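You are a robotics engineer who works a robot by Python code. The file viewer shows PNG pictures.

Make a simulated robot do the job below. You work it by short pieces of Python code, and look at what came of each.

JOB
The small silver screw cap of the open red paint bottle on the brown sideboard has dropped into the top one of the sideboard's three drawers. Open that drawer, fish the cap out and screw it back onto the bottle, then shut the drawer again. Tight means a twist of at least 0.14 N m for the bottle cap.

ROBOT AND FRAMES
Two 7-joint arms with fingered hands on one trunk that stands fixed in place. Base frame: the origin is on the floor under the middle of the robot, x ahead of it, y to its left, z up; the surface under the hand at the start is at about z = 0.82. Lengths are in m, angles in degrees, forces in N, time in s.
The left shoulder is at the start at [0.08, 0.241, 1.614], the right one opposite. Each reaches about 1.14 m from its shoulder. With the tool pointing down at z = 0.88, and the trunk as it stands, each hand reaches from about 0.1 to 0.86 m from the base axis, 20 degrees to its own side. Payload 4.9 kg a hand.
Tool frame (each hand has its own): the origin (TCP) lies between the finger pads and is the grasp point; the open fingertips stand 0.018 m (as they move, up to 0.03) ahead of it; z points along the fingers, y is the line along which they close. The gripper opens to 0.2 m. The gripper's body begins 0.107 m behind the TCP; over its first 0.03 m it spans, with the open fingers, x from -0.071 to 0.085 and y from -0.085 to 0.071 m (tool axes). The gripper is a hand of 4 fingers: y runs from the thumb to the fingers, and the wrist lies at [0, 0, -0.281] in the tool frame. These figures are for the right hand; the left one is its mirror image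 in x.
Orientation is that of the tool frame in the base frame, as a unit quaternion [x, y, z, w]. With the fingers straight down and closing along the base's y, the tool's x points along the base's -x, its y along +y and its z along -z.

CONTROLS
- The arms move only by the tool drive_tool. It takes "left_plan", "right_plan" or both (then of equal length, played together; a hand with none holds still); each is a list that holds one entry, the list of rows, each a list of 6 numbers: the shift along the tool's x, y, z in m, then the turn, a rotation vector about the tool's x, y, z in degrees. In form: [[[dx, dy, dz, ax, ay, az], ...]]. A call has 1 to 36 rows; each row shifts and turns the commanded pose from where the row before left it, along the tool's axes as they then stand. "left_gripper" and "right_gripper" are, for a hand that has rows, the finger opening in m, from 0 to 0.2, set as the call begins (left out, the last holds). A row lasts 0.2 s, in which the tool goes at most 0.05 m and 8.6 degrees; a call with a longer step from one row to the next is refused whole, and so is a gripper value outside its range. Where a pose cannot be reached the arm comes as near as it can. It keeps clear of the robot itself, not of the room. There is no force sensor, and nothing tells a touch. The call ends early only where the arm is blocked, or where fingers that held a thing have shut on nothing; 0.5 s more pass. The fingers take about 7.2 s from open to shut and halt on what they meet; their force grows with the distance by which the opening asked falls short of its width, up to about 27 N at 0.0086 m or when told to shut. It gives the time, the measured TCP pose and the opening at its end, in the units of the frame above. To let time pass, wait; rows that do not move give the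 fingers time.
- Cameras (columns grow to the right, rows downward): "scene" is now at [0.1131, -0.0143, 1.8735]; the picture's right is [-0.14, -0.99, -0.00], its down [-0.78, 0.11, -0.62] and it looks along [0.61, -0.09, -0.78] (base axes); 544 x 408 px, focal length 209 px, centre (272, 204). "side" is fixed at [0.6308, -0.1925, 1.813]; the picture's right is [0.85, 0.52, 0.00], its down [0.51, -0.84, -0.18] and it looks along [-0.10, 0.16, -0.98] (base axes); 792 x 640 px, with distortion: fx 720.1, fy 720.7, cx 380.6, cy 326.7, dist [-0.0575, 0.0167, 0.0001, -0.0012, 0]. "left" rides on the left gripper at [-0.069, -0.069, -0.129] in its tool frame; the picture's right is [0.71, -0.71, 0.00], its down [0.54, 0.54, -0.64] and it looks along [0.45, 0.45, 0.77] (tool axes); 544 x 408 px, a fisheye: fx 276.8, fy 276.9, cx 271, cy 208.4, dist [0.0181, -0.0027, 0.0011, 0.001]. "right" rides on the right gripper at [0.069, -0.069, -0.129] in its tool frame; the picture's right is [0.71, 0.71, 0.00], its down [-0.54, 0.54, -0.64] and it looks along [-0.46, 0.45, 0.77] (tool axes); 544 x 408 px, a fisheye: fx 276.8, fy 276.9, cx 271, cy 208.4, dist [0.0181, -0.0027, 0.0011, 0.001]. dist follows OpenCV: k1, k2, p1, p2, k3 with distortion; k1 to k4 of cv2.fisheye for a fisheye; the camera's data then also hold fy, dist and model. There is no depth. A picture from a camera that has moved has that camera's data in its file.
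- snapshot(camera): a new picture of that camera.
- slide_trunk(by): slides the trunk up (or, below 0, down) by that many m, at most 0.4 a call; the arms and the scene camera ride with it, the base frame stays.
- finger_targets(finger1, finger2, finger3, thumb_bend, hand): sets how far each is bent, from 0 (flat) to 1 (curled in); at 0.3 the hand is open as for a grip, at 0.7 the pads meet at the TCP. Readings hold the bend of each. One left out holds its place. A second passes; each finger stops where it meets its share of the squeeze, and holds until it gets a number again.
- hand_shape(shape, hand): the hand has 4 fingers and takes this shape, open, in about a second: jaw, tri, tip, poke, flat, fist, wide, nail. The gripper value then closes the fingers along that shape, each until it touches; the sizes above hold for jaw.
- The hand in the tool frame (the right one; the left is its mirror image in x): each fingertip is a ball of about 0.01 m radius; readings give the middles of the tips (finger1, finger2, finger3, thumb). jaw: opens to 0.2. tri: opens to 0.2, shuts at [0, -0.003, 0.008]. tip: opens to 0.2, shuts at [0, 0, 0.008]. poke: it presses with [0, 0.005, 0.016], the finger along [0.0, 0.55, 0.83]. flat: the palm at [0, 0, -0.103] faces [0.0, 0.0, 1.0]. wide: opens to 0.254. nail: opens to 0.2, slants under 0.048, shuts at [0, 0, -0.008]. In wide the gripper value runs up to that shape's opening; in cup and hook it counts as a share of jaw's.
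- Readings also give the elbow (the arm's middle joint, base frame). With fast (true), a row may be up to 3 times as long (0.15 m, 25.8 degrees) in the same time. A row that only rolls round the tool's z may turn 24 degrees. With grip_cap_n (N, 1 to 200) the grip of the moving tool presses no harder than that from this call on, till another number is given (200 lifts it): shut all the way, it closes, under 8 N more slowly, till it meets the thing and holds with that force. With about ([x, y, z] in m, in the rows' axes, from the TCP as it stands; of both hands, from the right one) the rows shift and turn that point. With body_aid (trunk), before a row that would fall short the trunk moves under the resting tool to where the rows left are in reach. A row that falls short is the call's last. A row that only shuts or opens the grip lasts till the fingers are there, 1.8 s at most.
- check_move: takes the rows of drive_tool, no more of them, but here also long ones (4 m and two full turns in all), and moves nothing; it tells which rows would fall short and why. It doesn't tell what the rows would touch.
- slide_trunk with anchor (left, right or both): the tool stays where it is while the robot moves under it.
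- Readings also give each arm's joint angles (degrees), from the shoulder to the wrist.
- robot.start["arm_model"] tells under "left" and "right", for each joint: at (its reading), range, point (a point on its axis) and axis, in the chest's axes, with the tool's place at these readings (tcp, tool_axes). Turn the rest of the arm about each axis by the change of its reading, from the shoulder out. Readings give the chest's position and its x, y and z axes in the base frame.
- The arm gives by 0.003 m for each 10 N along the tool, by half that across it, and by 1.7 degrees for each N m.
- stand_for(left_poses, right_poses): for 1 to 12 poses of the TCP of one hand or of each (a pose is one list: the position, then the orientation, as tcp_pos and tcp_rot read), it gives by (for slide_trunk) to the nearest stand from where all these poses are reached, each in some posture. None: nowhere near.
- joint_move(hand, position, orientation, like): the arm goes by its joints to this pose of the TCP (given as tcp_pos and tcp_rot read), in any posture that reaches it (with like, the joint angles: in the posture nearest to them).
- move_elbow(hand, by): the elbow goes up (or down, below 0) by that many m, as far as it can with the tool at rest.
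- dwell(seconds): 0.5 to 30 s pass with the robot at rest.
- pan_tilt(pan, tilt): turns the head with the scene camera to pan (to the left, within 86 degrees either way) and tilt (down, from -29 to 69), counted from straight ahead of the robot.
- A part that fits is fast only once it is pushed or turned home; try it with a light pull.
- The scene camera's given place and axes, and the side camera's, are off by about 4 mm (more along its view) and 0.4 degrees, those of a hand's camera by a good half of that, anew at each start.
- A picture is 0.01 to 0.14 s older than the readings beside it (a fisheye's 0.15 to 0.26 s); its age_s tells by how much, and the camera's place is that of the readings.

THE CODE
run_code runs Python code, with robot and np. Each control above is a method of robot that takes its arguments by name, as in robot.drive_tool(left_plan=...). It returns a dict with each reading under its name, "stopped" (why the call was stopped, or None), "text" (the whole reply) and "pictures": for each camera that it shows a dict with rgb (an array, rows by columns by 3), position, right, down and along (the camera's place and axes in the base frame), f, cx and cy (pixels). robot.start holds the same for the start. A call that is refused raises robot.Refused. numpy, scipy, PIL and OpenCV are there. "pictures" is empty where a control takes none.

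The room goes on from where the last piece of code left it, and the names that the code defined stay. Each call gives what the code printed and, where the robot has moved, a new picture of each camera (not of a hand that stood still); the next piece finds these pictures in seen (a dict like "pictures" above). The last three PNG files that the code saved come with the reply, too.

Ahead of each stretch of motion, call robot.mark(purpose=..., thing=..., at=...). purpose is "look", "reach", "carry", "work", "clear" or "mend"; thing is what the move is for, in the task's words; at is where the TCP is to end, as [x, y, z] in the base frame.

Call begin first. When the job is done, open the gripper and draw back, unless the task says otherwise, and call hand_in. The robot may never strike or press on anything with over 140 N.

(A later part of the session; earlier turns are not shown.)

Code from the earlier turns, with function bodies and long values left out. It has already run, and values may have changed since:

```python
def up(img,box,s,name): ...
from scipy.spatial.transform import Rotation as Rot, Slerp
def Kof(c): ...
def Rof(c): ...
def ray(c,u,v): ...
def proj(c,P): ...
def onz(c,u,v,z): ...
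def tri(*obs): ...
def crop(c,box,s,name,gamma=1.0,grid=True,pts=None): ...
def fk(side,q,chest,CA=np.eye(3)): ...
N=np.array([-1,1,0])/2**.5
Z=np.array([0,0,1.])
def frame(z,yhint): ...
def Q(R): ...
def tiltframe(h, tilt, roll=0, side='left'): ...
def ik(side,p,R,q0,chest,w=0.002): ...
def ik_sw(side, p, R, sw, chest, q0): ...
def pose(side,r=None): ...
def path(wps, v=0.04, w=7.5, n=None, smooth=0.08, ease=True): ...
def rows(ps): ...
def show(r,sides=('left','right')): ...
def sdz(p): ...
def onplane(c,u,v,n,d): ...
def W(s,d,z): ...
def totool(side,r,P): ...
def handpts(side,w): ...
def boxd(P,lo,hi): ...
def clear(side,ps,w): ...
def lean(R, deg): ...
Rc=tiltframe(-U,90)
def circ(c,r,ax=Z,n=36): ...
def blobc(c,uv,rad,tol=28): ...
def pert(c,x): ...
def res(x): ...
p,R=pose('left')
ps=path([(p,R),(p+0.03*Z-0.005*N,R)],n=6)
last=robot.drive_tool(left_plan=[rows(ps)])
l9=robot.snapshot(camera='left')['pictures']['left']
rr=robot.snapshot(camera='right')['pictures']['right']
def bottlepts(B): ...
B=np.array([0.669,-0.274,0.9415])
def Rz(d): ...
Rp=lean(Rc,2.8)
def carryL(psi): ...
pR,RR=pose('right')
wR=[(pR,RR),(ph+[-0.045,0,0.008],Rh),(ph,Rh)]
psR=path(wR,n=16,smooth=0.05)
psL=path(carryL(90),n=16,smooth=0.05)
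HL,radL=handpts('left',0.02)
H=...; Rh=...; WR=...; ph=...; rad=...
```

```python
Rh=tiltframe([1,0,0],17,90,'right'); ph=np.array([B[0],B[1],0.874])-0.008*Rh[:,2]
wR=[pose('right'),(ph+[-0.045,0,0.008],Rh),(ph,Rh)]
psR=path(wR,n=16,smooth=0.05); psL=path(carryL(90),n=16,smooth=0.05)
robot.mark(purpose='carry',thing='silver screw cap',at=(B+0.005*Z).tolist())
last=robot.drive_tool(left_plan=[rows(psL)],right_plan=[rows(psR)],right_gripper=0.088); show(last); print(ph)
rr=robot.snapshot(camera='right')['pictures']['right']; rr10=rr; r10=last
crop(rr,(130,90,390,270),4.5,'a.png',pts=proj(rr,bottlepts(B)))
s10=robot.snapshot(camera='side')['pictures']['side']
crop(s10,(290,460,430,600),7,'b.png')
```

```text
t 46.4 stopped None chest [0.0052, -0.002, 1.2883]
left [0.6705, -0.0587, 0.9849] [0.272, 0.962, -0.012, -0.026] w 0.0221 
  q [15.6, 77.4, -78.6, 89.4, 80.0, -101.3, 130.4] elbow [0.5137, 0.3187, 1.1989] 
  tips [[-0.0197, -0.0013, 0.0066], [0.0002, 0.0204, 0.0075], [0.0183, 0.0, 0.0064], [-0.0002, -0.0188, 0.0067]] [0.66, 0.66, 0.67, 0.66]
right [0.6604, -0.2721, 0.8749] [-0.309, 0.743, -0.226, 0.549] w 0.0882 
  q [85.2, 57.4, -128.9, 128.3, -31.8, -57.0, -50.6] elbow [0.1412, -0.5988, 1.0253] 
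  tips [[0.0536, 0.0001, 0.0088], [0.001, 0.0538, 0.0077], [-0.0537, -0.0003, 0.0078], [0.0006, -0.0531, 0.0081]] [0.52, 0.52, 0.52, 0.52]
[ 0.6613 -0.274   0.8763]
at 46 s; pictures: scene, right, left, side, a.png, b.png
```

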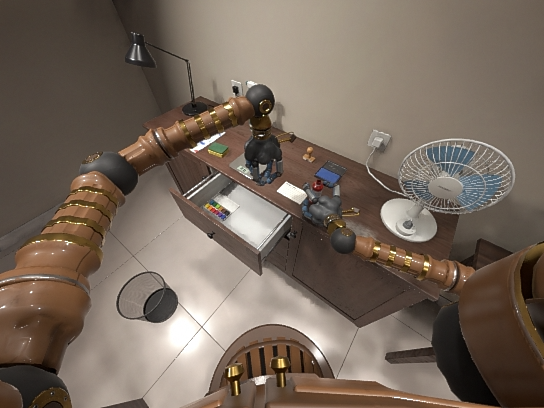

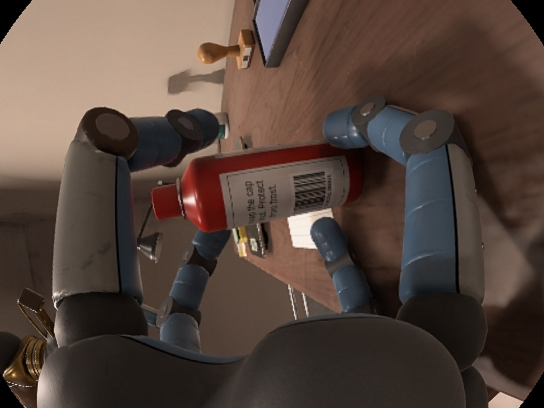

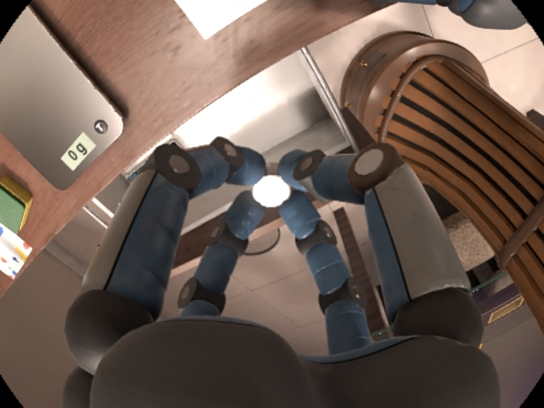

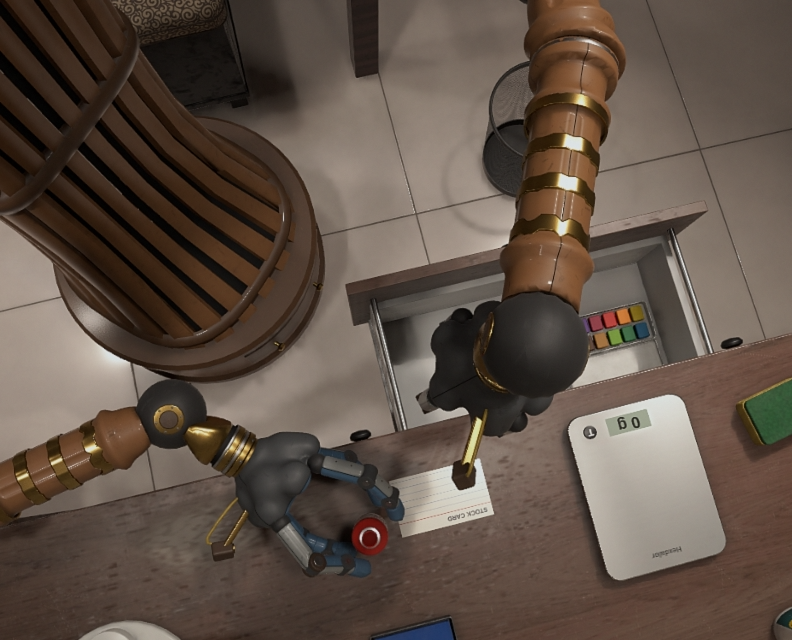

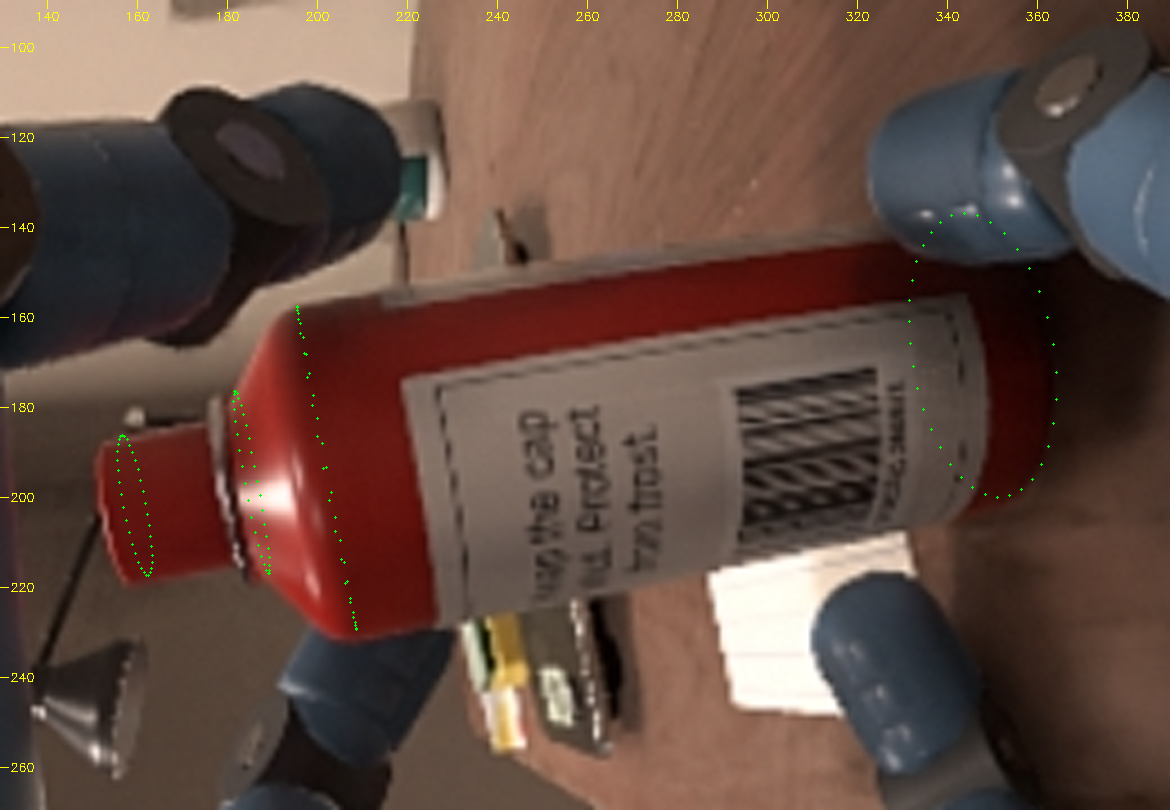

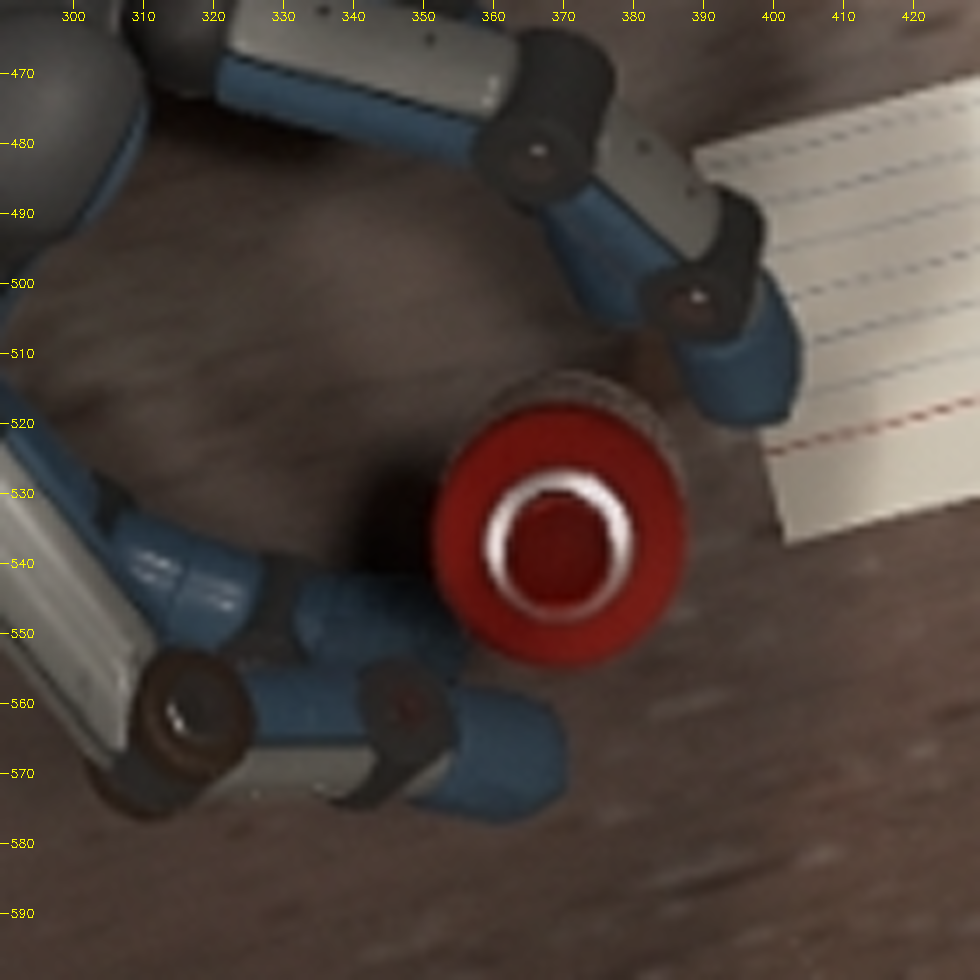

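```python
p,R=pose('right'); d=R.T@np.array([-0.0005,-0.002,0.0005])
robot.mark(purpose='reach',thing='red paint bottle',at=ph.tolist())
last=robot.drive_tool(right_plan=[[np.r_[d/2,0,0,0].tolist()]*2],right_gripper=0.074); show(last,['right'])
last=robot.drive_tool(right_plan=[[[0]*6]],right_gripper=0.0,grip_cap_n=7); show(last,['right'])
rr=robot.snapshot(camera='right')['pictures']['right']; rr11=rr; r11=last
crop(rr,(130,90,390,270),4.5,'a.png',pts=proj(rr,bottlepts(B)))
s11=robot.snapshot(camera='side')['pictures']['side']
crop(s11,(290,460,430,600),7,'b.png')
```

```text
t 47.3 stopped None chest [0.0052, -0.0019, 1.2883]
right [0.6592, -0.2757, 0.876] [-0.309, 0.743, -0.226, 0.549] w 0.0744 
  q [85.5, 57.7, -128.9, 128.4, -31.8, -56.7, -50.4] elbow [0.1421, -0.5999, 1.0275] 
  tips [[0.0459, 0.0, 0.0077], [0.0002, 0.0461, 0.0082], [-0.0458, 0.0007, 0.0081], [0.0004, -0.0474, 0.0076]] [0.55, 0.55, 0.56, 0.55]
t 49.5 stopped None chest [0.0054, -0.002, 1.2882]
right [0.6596, -0.2754, 0.8763] [-0.309, 0.743, -0.226, 0.549] w 0.061 
  q [85.4, 57.7, -128.9, 128.4, -31.7, -56.8, -50.5] elbow [0.1421, -0.5999, 1.0275] 
  tips [[0.0377, -0.0023, 0.0073], [-0.002, 0.0375, 0.0071], [-0.0347, -0.0009, 0.0068], [-0.0001, -0.0368, 0.0054]] [0.59, 0.59, 0.61, 0.58]
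at 50 s; pictures: scene, right, side, a.png, b.png
```

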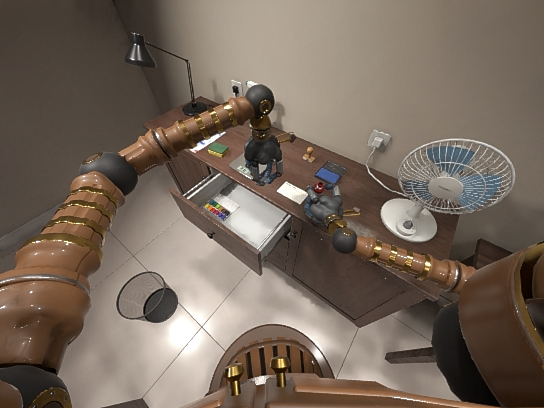

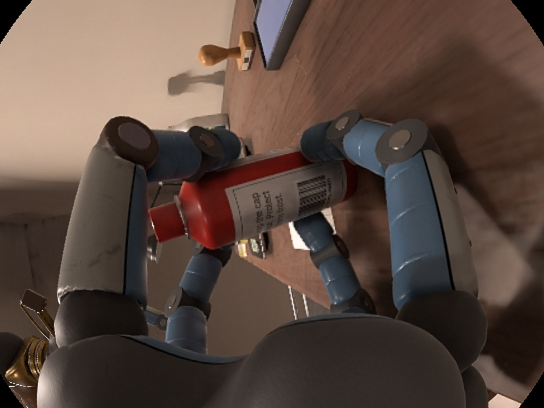

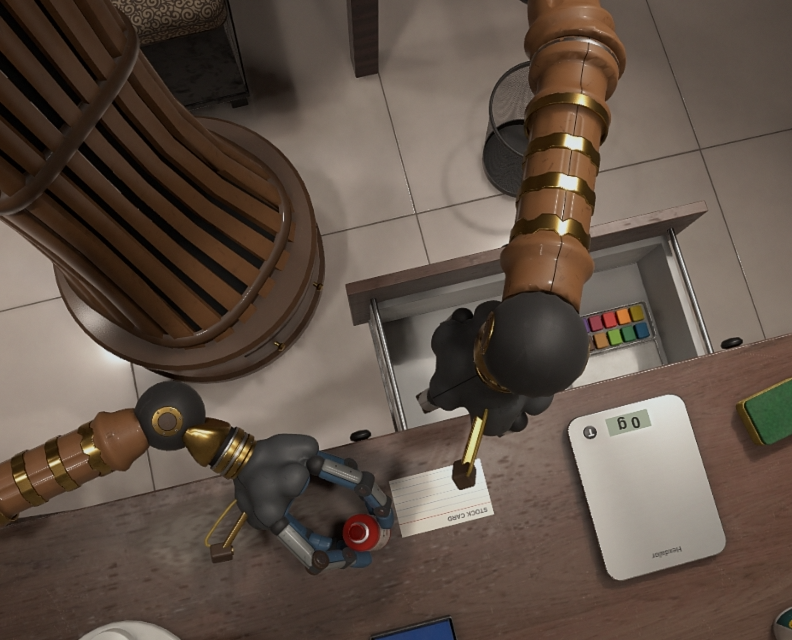

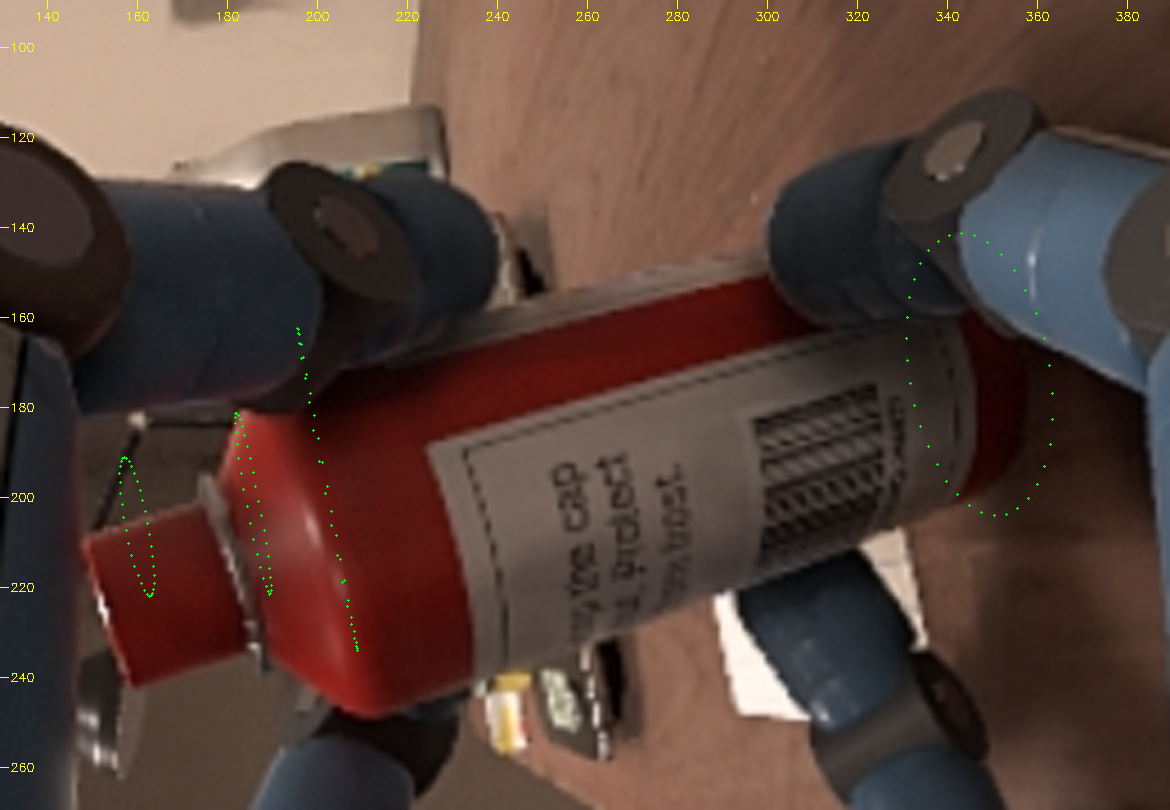

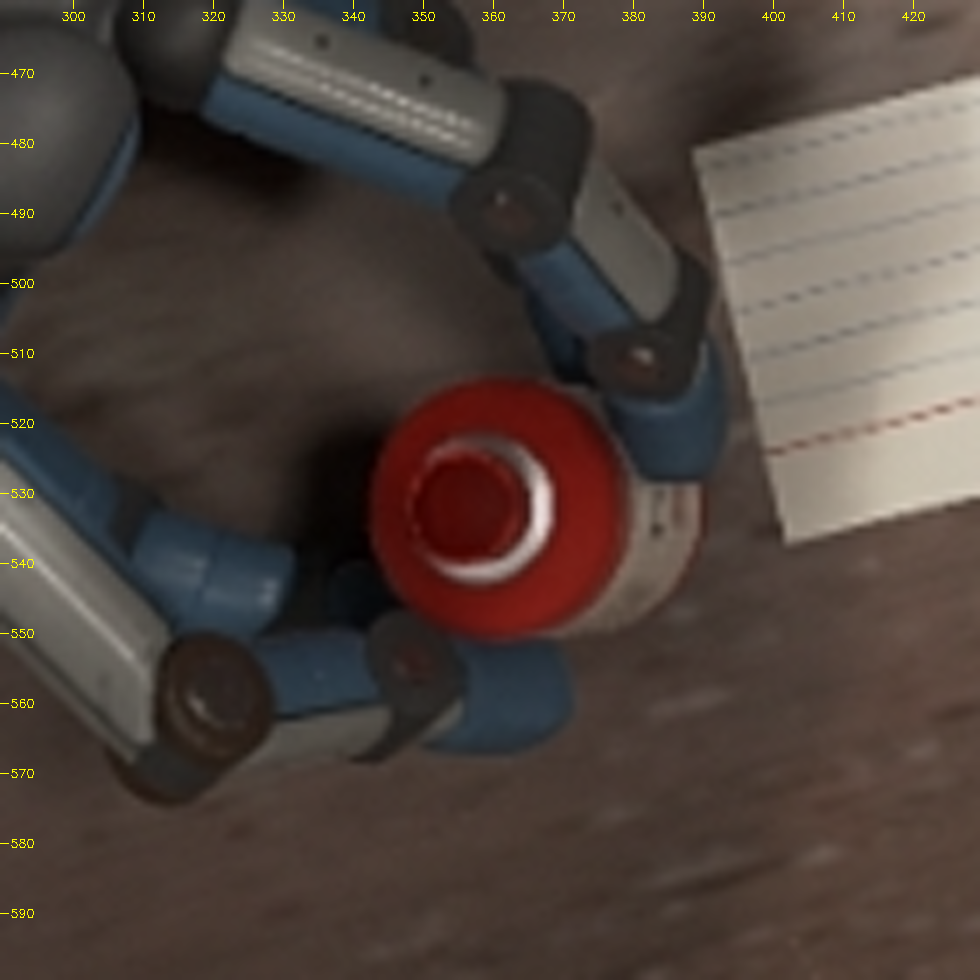

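```python
robot.mark(purpose='mend',thing='red paint bottle',at=[0.667,-0.275,0.883])
last=robot.drive_tool(right_plan=[[[0]*6]],right_gripper=0.065); show(last,['right'])
last=robot.drive_tool(right_plan=[[[0]*6]],right_gripper=0.074); show(last,['right'])
rr=robot.snapshot(camera='right')['pictures']['right']; rr12=rr; r12=last
crop(rr,(130,90,390,270),4.5,'a.png',pts=proj(rr,bottlepts(B)))
s12=robot.snapshot(camera='side')['pictures']['side']
crop(s12,(290,460,430,600),7,'b.png')
```

```text
t 50.2 stopped None chest [0.0052, -0.002, 1.2883]
right [0.6598, -0.2736, 0.8777] [-0.308, 0.742, -0.227, 0.55] w 0.0632 
  q [85.4, 57.7, -128.9, 128.4, -31.7, -56.8, -50.5] elbow [0.1421, -0.5999, 1.0275] 
  tips [[0.0396, -0.0025, 0.0071], [-0.0025, 0.0385, 0.0076], [-0.0359, 0.0012, 0.0073], [-0.0003, -0.0382, 0.0064]] [0.58, 0.58, 0.6, 0.57]
t 51.1 stopped None chest [0.0052, -0.002, 1.2883]
right [0.66, -0.2733, 0.8775] [-0.309, 0.743, -0.226, 0.549] w 0.0737 
  q [85.4, 57.6, -128.9, 128.4, -31.7, -56.8, -50.5] elbow [0.1421, -0.5999, 1.0275] 
  tips [[0.0475, -0.0003, 0.0076], [-0.0008, 0.0459, 0.0077], [-0.0469, 0.0006, 0.0077], [-0.0002, -0.0456, 0.0082]] [0.55, 0.56, 0.55, 0.55]
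at 52 s; pictures: scene, right, side, a.png, b.png
```

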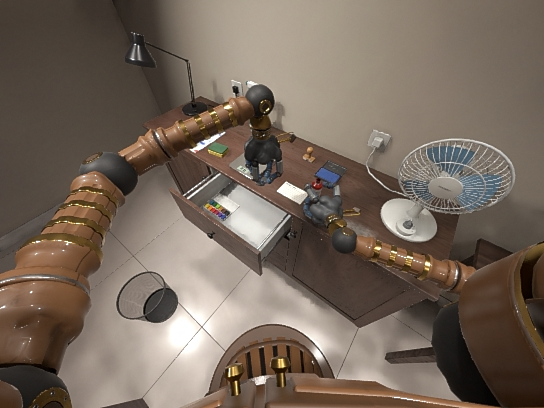

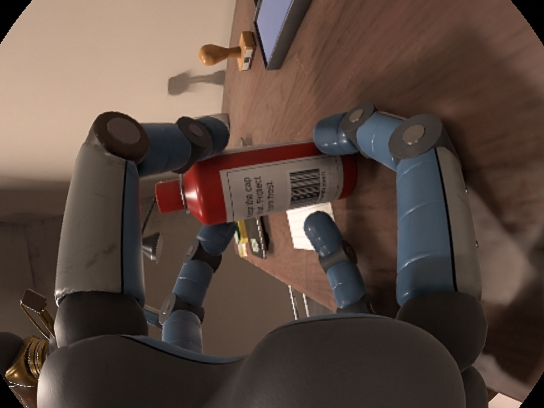

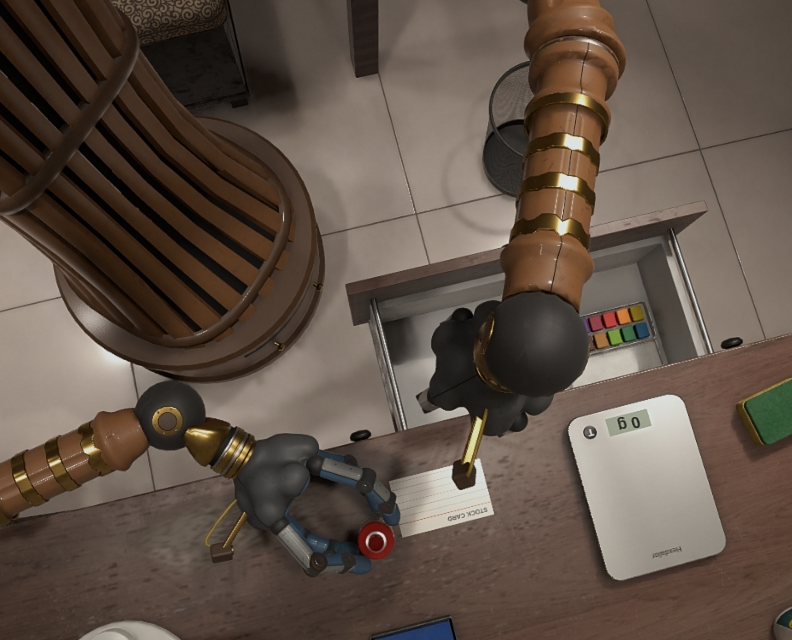

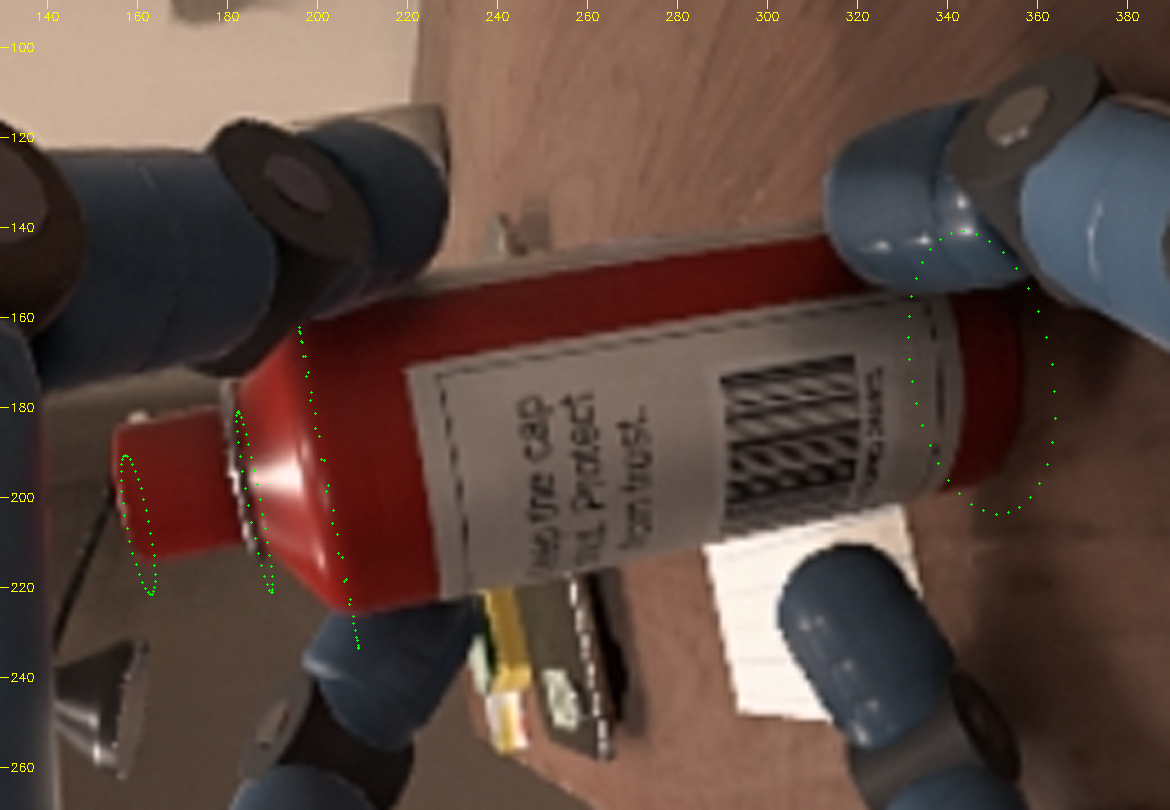

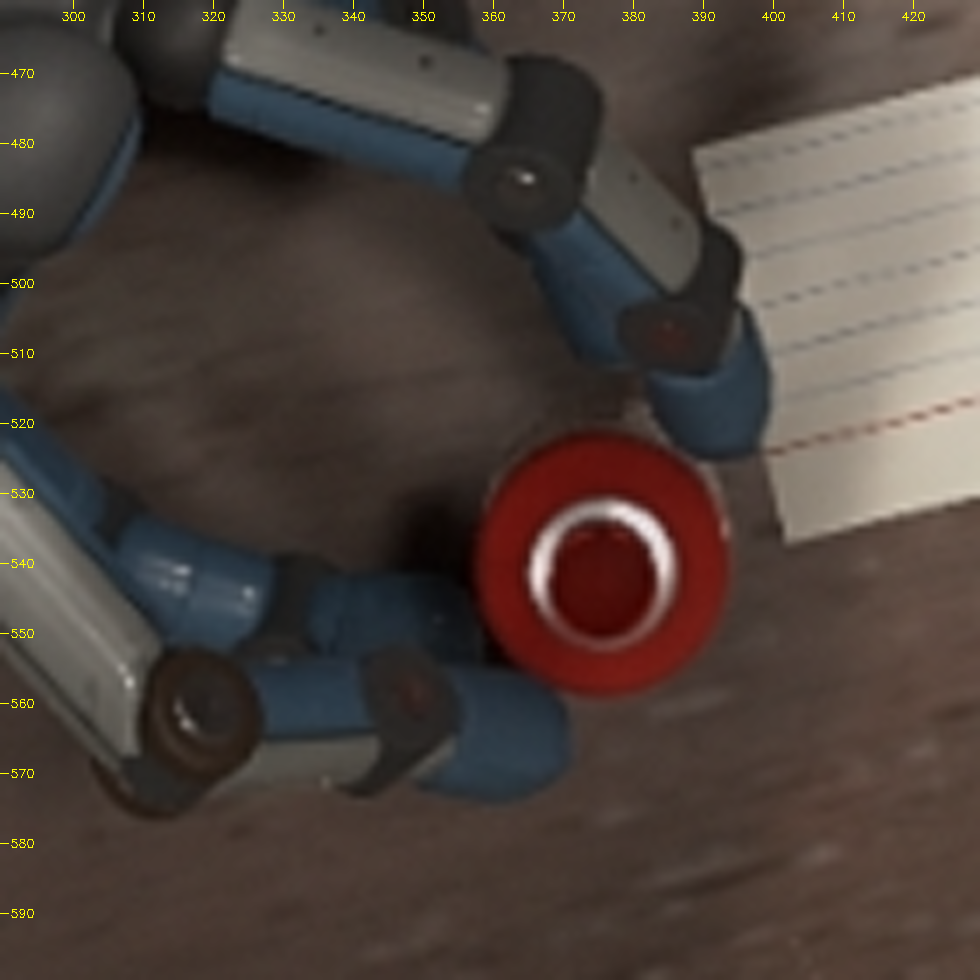

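```python
p,R=pose('right'); ring=p+0.008*R[:,2]
Rh=Rot.from_euler('y',-12,degrees=True).as_matrix()@R
ph=ring+[0.0092,0,0.0105]-0.008*Rh[:,2]
ps=path([(p,R),(ph,Rh)],n=5)
print(robot.check_move(right_plan=[rows(ps)])['text'])
last=robot.drive_tool(right_plan=[rows(ps)]); show(last,['right'])
rr=robot.snapshot(camera='right')['pictures']['right']; rr13=rr; r13=last
B=np.array([0.6778,-0.274,0.943])
crop(rr,(130,90,390,270),4.5,'a.png',pts=proj(rr,bottlepts(B)))
s13=robot.snapshot(camera='side')['pictures']['side']
crop(s13,(290,460,430,600),7,'b.png')
```

```text
every row is in reach
right fingertips at the last pose, as now bent (base frame): [[0.674, -0.307, 0.851], [0.674, -0.241, 0.851], [0.68, -0.241, 0.918], [0.68, -0.307, 0.917]]
t 53.0 stopped None chest [0.0052, -0.0019, 1.2883]
right [0.6679, -0.2724, 0.886] [-0.283, 0.681, -0.257, 0.624] w 0.074 
  q [89.9, 51.8, -132.1, 122.9, -52.8, -50.9, -41.1] elbow [0.1126, -0.5727, 0.9922] 
  tips [[0.0475, -0.0003, 0.0076], [0.0002, 0.0467, 0.008], [-0.0469, 0.0006, 0.0077], [-0.0002, -0.0456, 0.0082]] [0.55, 0.55, 0.55, 0.55]
at 53 s; pictures: scene, right, side, a.png, b.png
```

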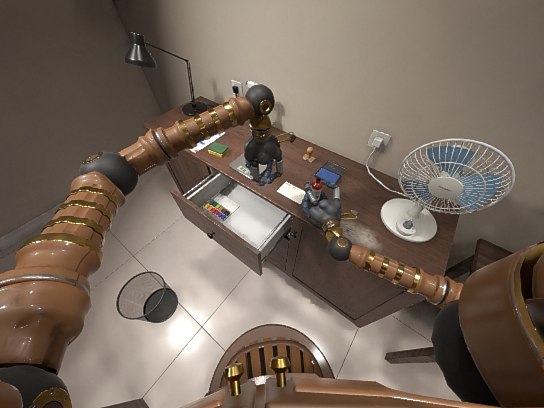

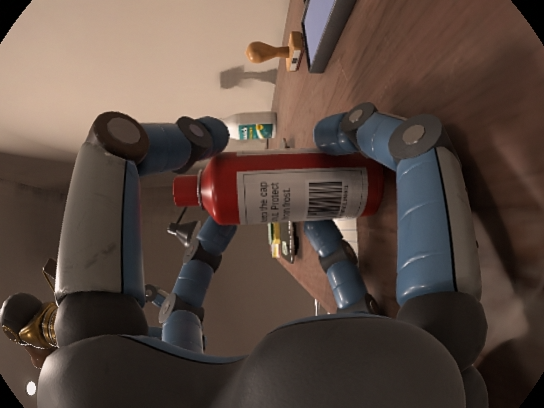

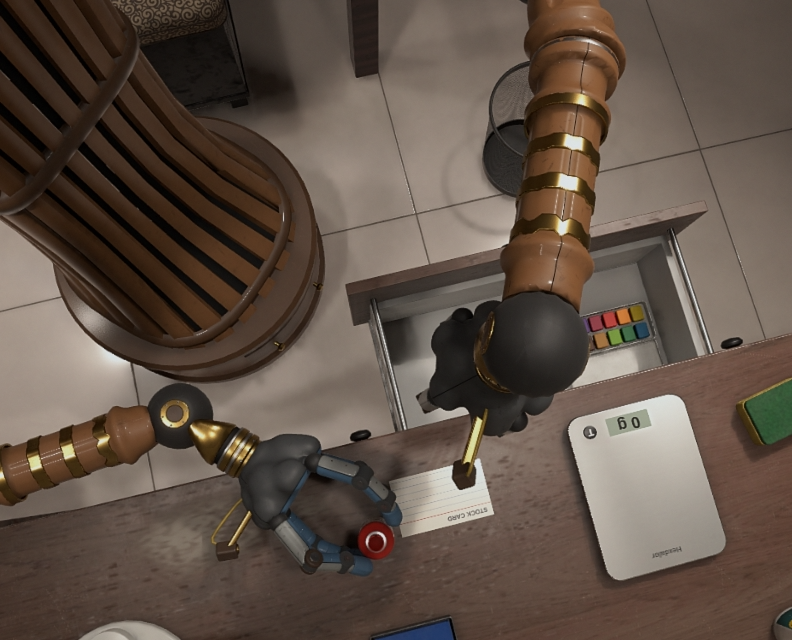

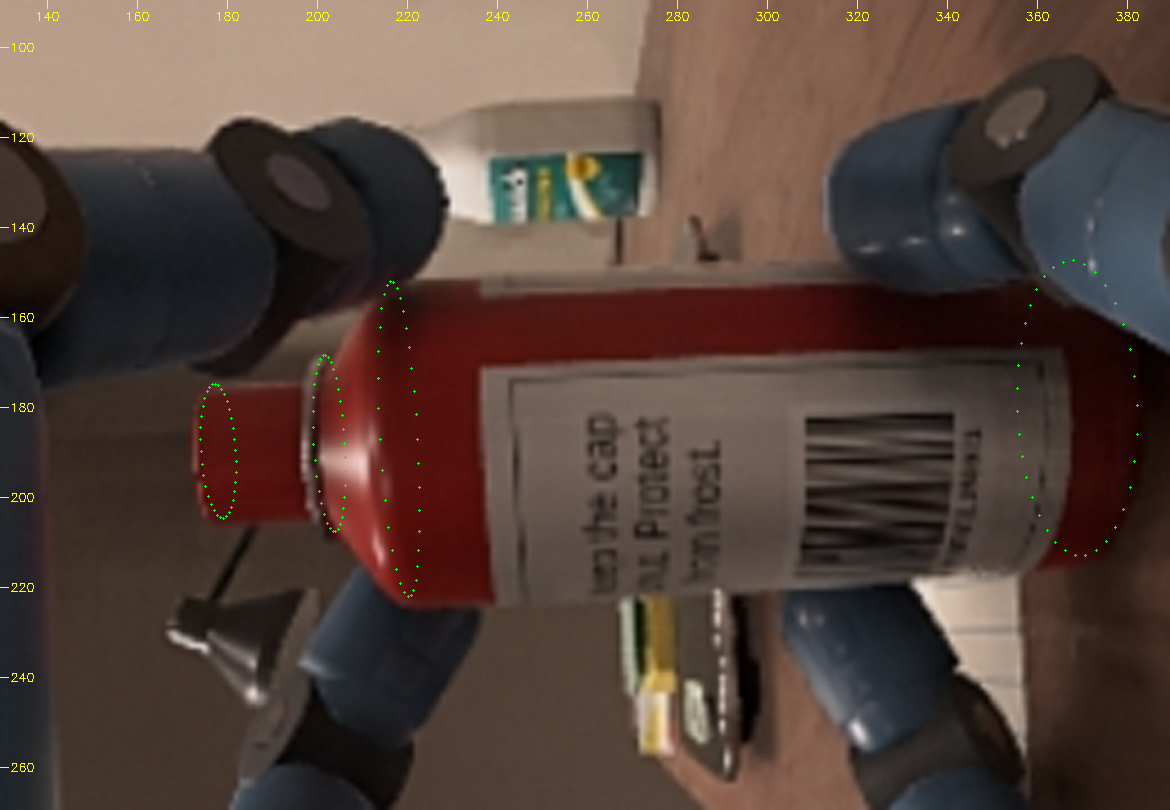

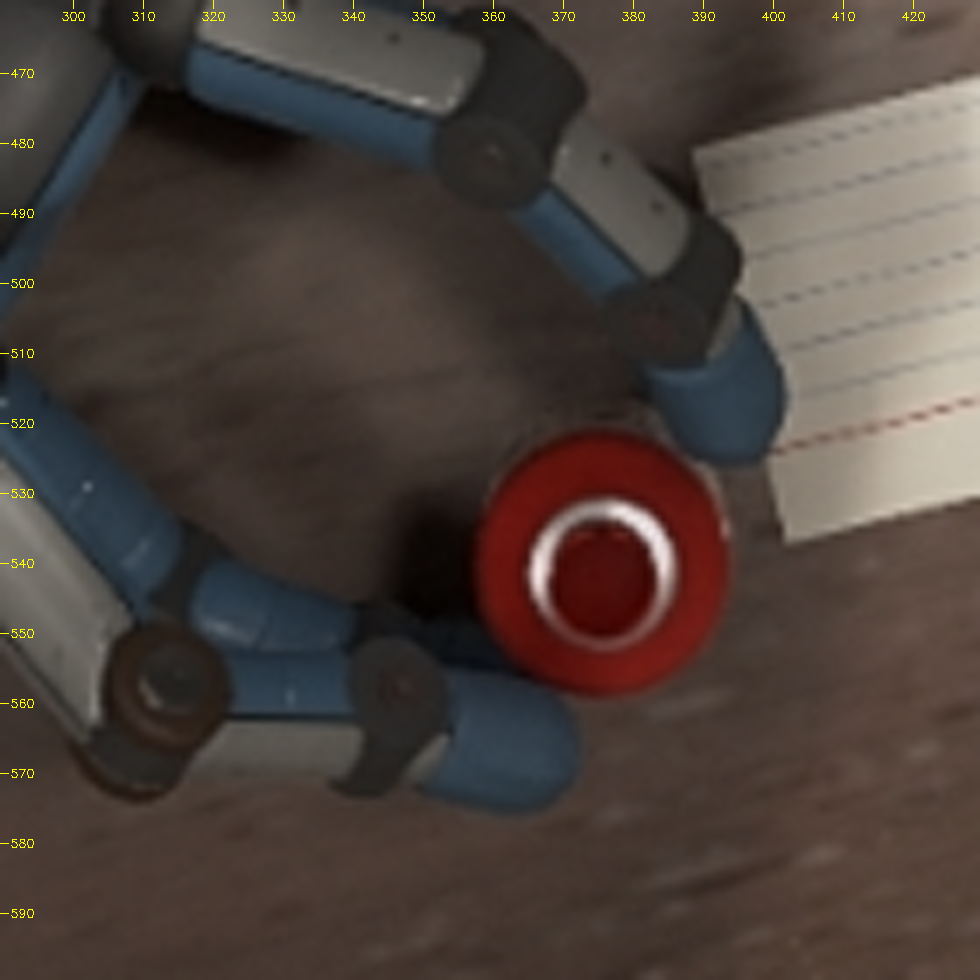

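```python
last=robot.drive_tool(right_plan=[[[0]*6]],right_gripper=0.0,grip_cap_n=7); show(last,['right'])
rr=robot.snapshot(camera='right')['pictures']['right']; rr14=rr; r14=last
crop(rr,(130,90,390,270),4.5,'a.png',pts=proj(rr13,bottlepts(B)))
s14=robot.snapshot(camera='side')['pictures']['side']
crop(s14,(290,460,430,600),7,'b.png')
```

```text
t 54.5 stopped None chest [0.0052, -0.0019, 1.2883]
right [0.6683, -0.272, 0.8862] [-0.284, 0.681, -0.258, 0.624] w 0.0626 
  q [89.8, 51.8, -132.0, 122.8, -52.8, -50.9, -41.1] elbow [0.1149, -0.5762, 0.988] 
  tips [[0.0405, -0.0004, 0.0083], [-0.001, 0.0389, 0.0067], [-0.0401, 0.0005, 0.0072], [-0.0002, -0.0419, 0.0084]] [0.58, 0.58, 0.58, 0.57]
at 55 s; pictures: scene, right, side, a.png, b.png
```

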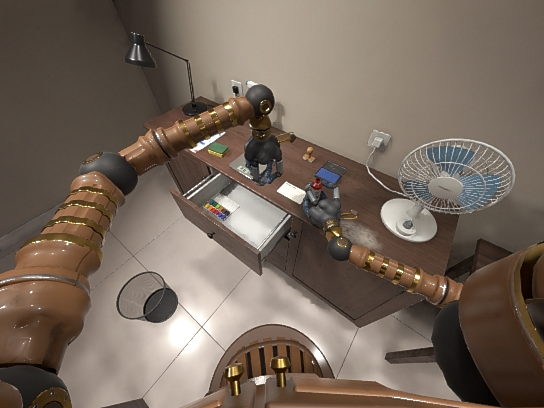

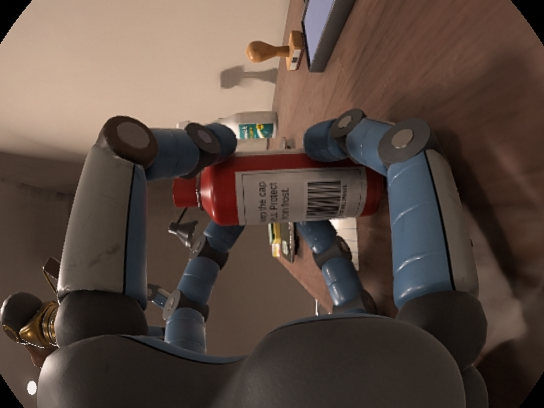

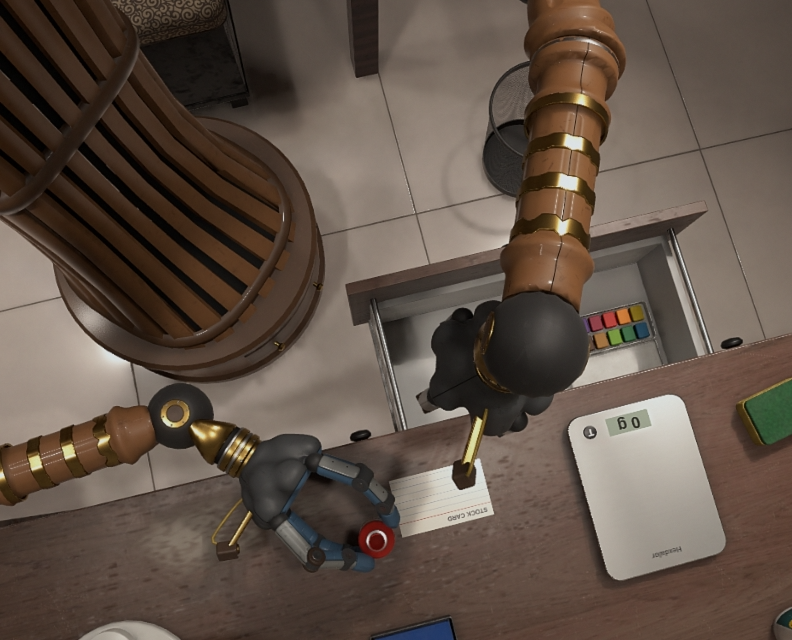

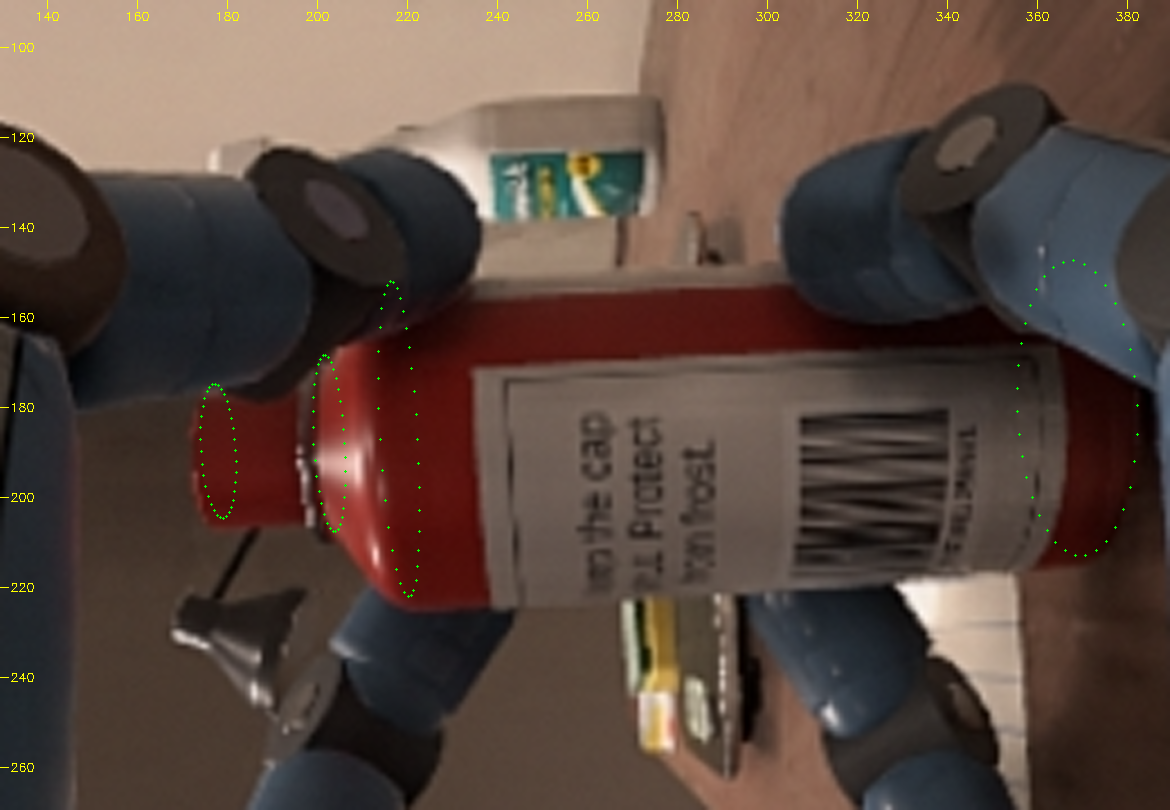

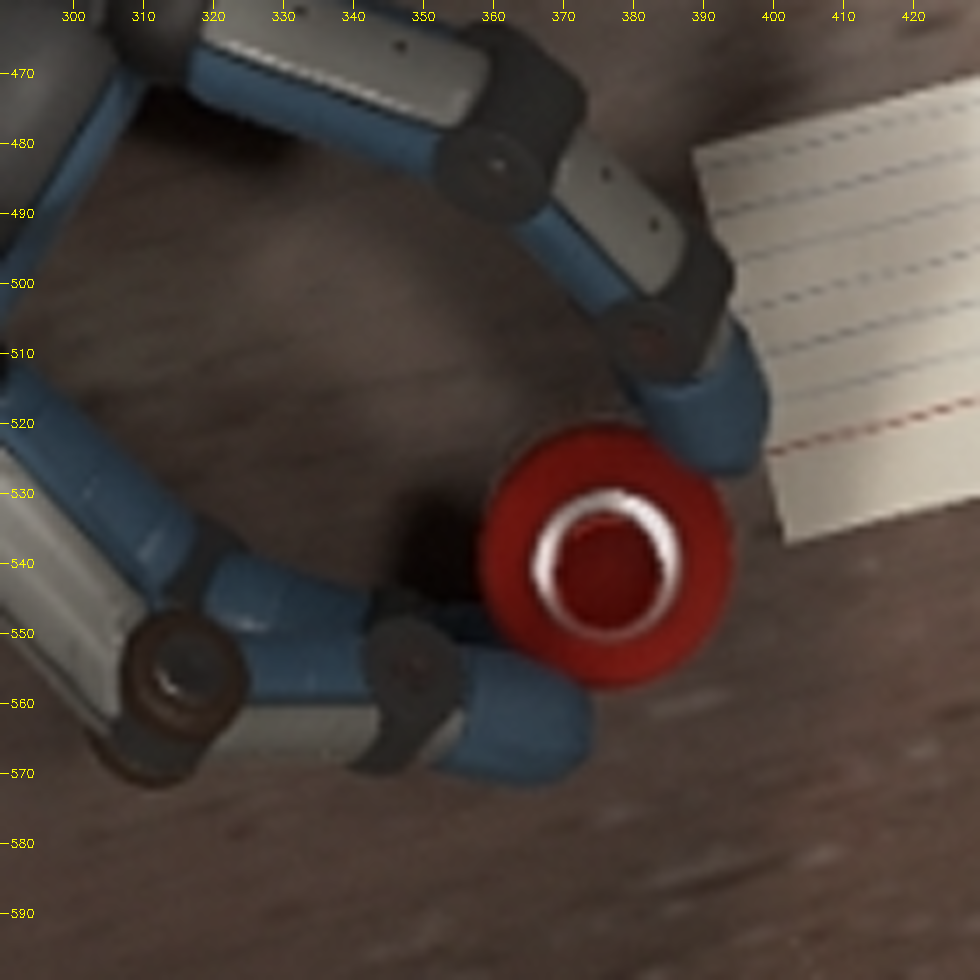

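```python
last=robot.drive_tool(right_plan=[[[0]*6]],right_gripper=0.0,grip_cap_n=18); show(last,['right'])
B=np.array([0.6776,-0.2728,0.9435])
Rs=Rz(90)@Rp
capb=np.array([0,0,0.0175])
p,R=pose('left')
pt=B+0.010*Z-Rs@np.array([0,0,0.007])+0.0105*Z
wl=[(p,R),(np.array([0.677,-0.25,0.995]),Rs),(pt,Rs)]
ps=path(wl,v=0.025,smooth=0.04)
print(robot.check_move(left_plan=[rows(ps)])['text'])
robot.mark(purpose='carry',thing='silver screw cap',at=(B+0.005*Z).tolist())
last=robot.drive_tool(left_plan=[rows(ps)]); show(last); print(pt)
def views(tag=''):
    rr=robot.snapshot(camera='right')['pictures']['right']; ll=robot.snapshot(camera='left')['pictures']['left']
    crop(rr,(125,140,245,250),9,'a.png',gamma=0.6); crop(ll,(215,115,330,230),9,'b.png',gamma=0.7)
    return rr,ll
rr15,l15=views(); r15=last
```

```text
t 55.2 stopped None chest [0.0051, -0.0018, 1.2883]
right [0.6683, -0.272, 0.8863] [-0.284, 0.681, -0.257, 0.625] w 0.0626 
  q [89.8, 51.8, -132.0, 122.8, -52.8, -50.9, -41.1] elbow [0.1149, -0.5762, 0.988] 
  tips [[0.0378, -0.0021, 0.0076], [-0.0025, 0.0382, 0.0078], [-0.0385, 0.0026, 0.0071], [-0.0003, -0.0391, 0.0076]] [0.59, 0.59, 0.59, 0.57]
every row is in reach
left fingertips at the last pose, as now bent (base frame): [[0.699, -0.275, 0.963], [0.679, -0.254, 0.963], [0.66, -0.274, 0.964], [0.679, -0.293, 0.965]]
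t 57.9 stopped None chest [0.006, -0.003, 1.289]
left [0.6775, -0.2747, 0.9699] [0.002, 1.0, -0.02, -0.016] w 0.0219 
  q [-11.6, 79.1, -75.4, 60.9, 75.6, -95.5, 160.0] elbow [0.5044, 0.1159, 1.2116] 
  tips [[-0.0197, -0.0008, 0.0069], [0.0002, 0.0204, 0.0075], [0.0186, -0.0003, 0.0079], [-0.0002, -0.0188, 0.0067]] [0.66, 0.66, 0.67, 0.66]
right [0.6681, -0.272, 0.8862] [-0.283, 0.681, -0.257, 0.624] w 0.0624 
  q [89.7, 51.7, -132.0, 122.8, -52.7, -51.0, -41.3] elbow [0.1149, -0.5762, 0.988] 
  tips [[0.0382, -0.0008, 0.007], [-0.0025, 0.0382, 0.0078], [-0.0382, 0.0021, 0.007], [-0.0003, -0.0391, 0.0076]] [0.59, 0.59, 0.59, 0.57]
[ 0.6778 -0.2726  0.971 ]
at 58 s; pictures: scene, left, side, a.png, b.png
```

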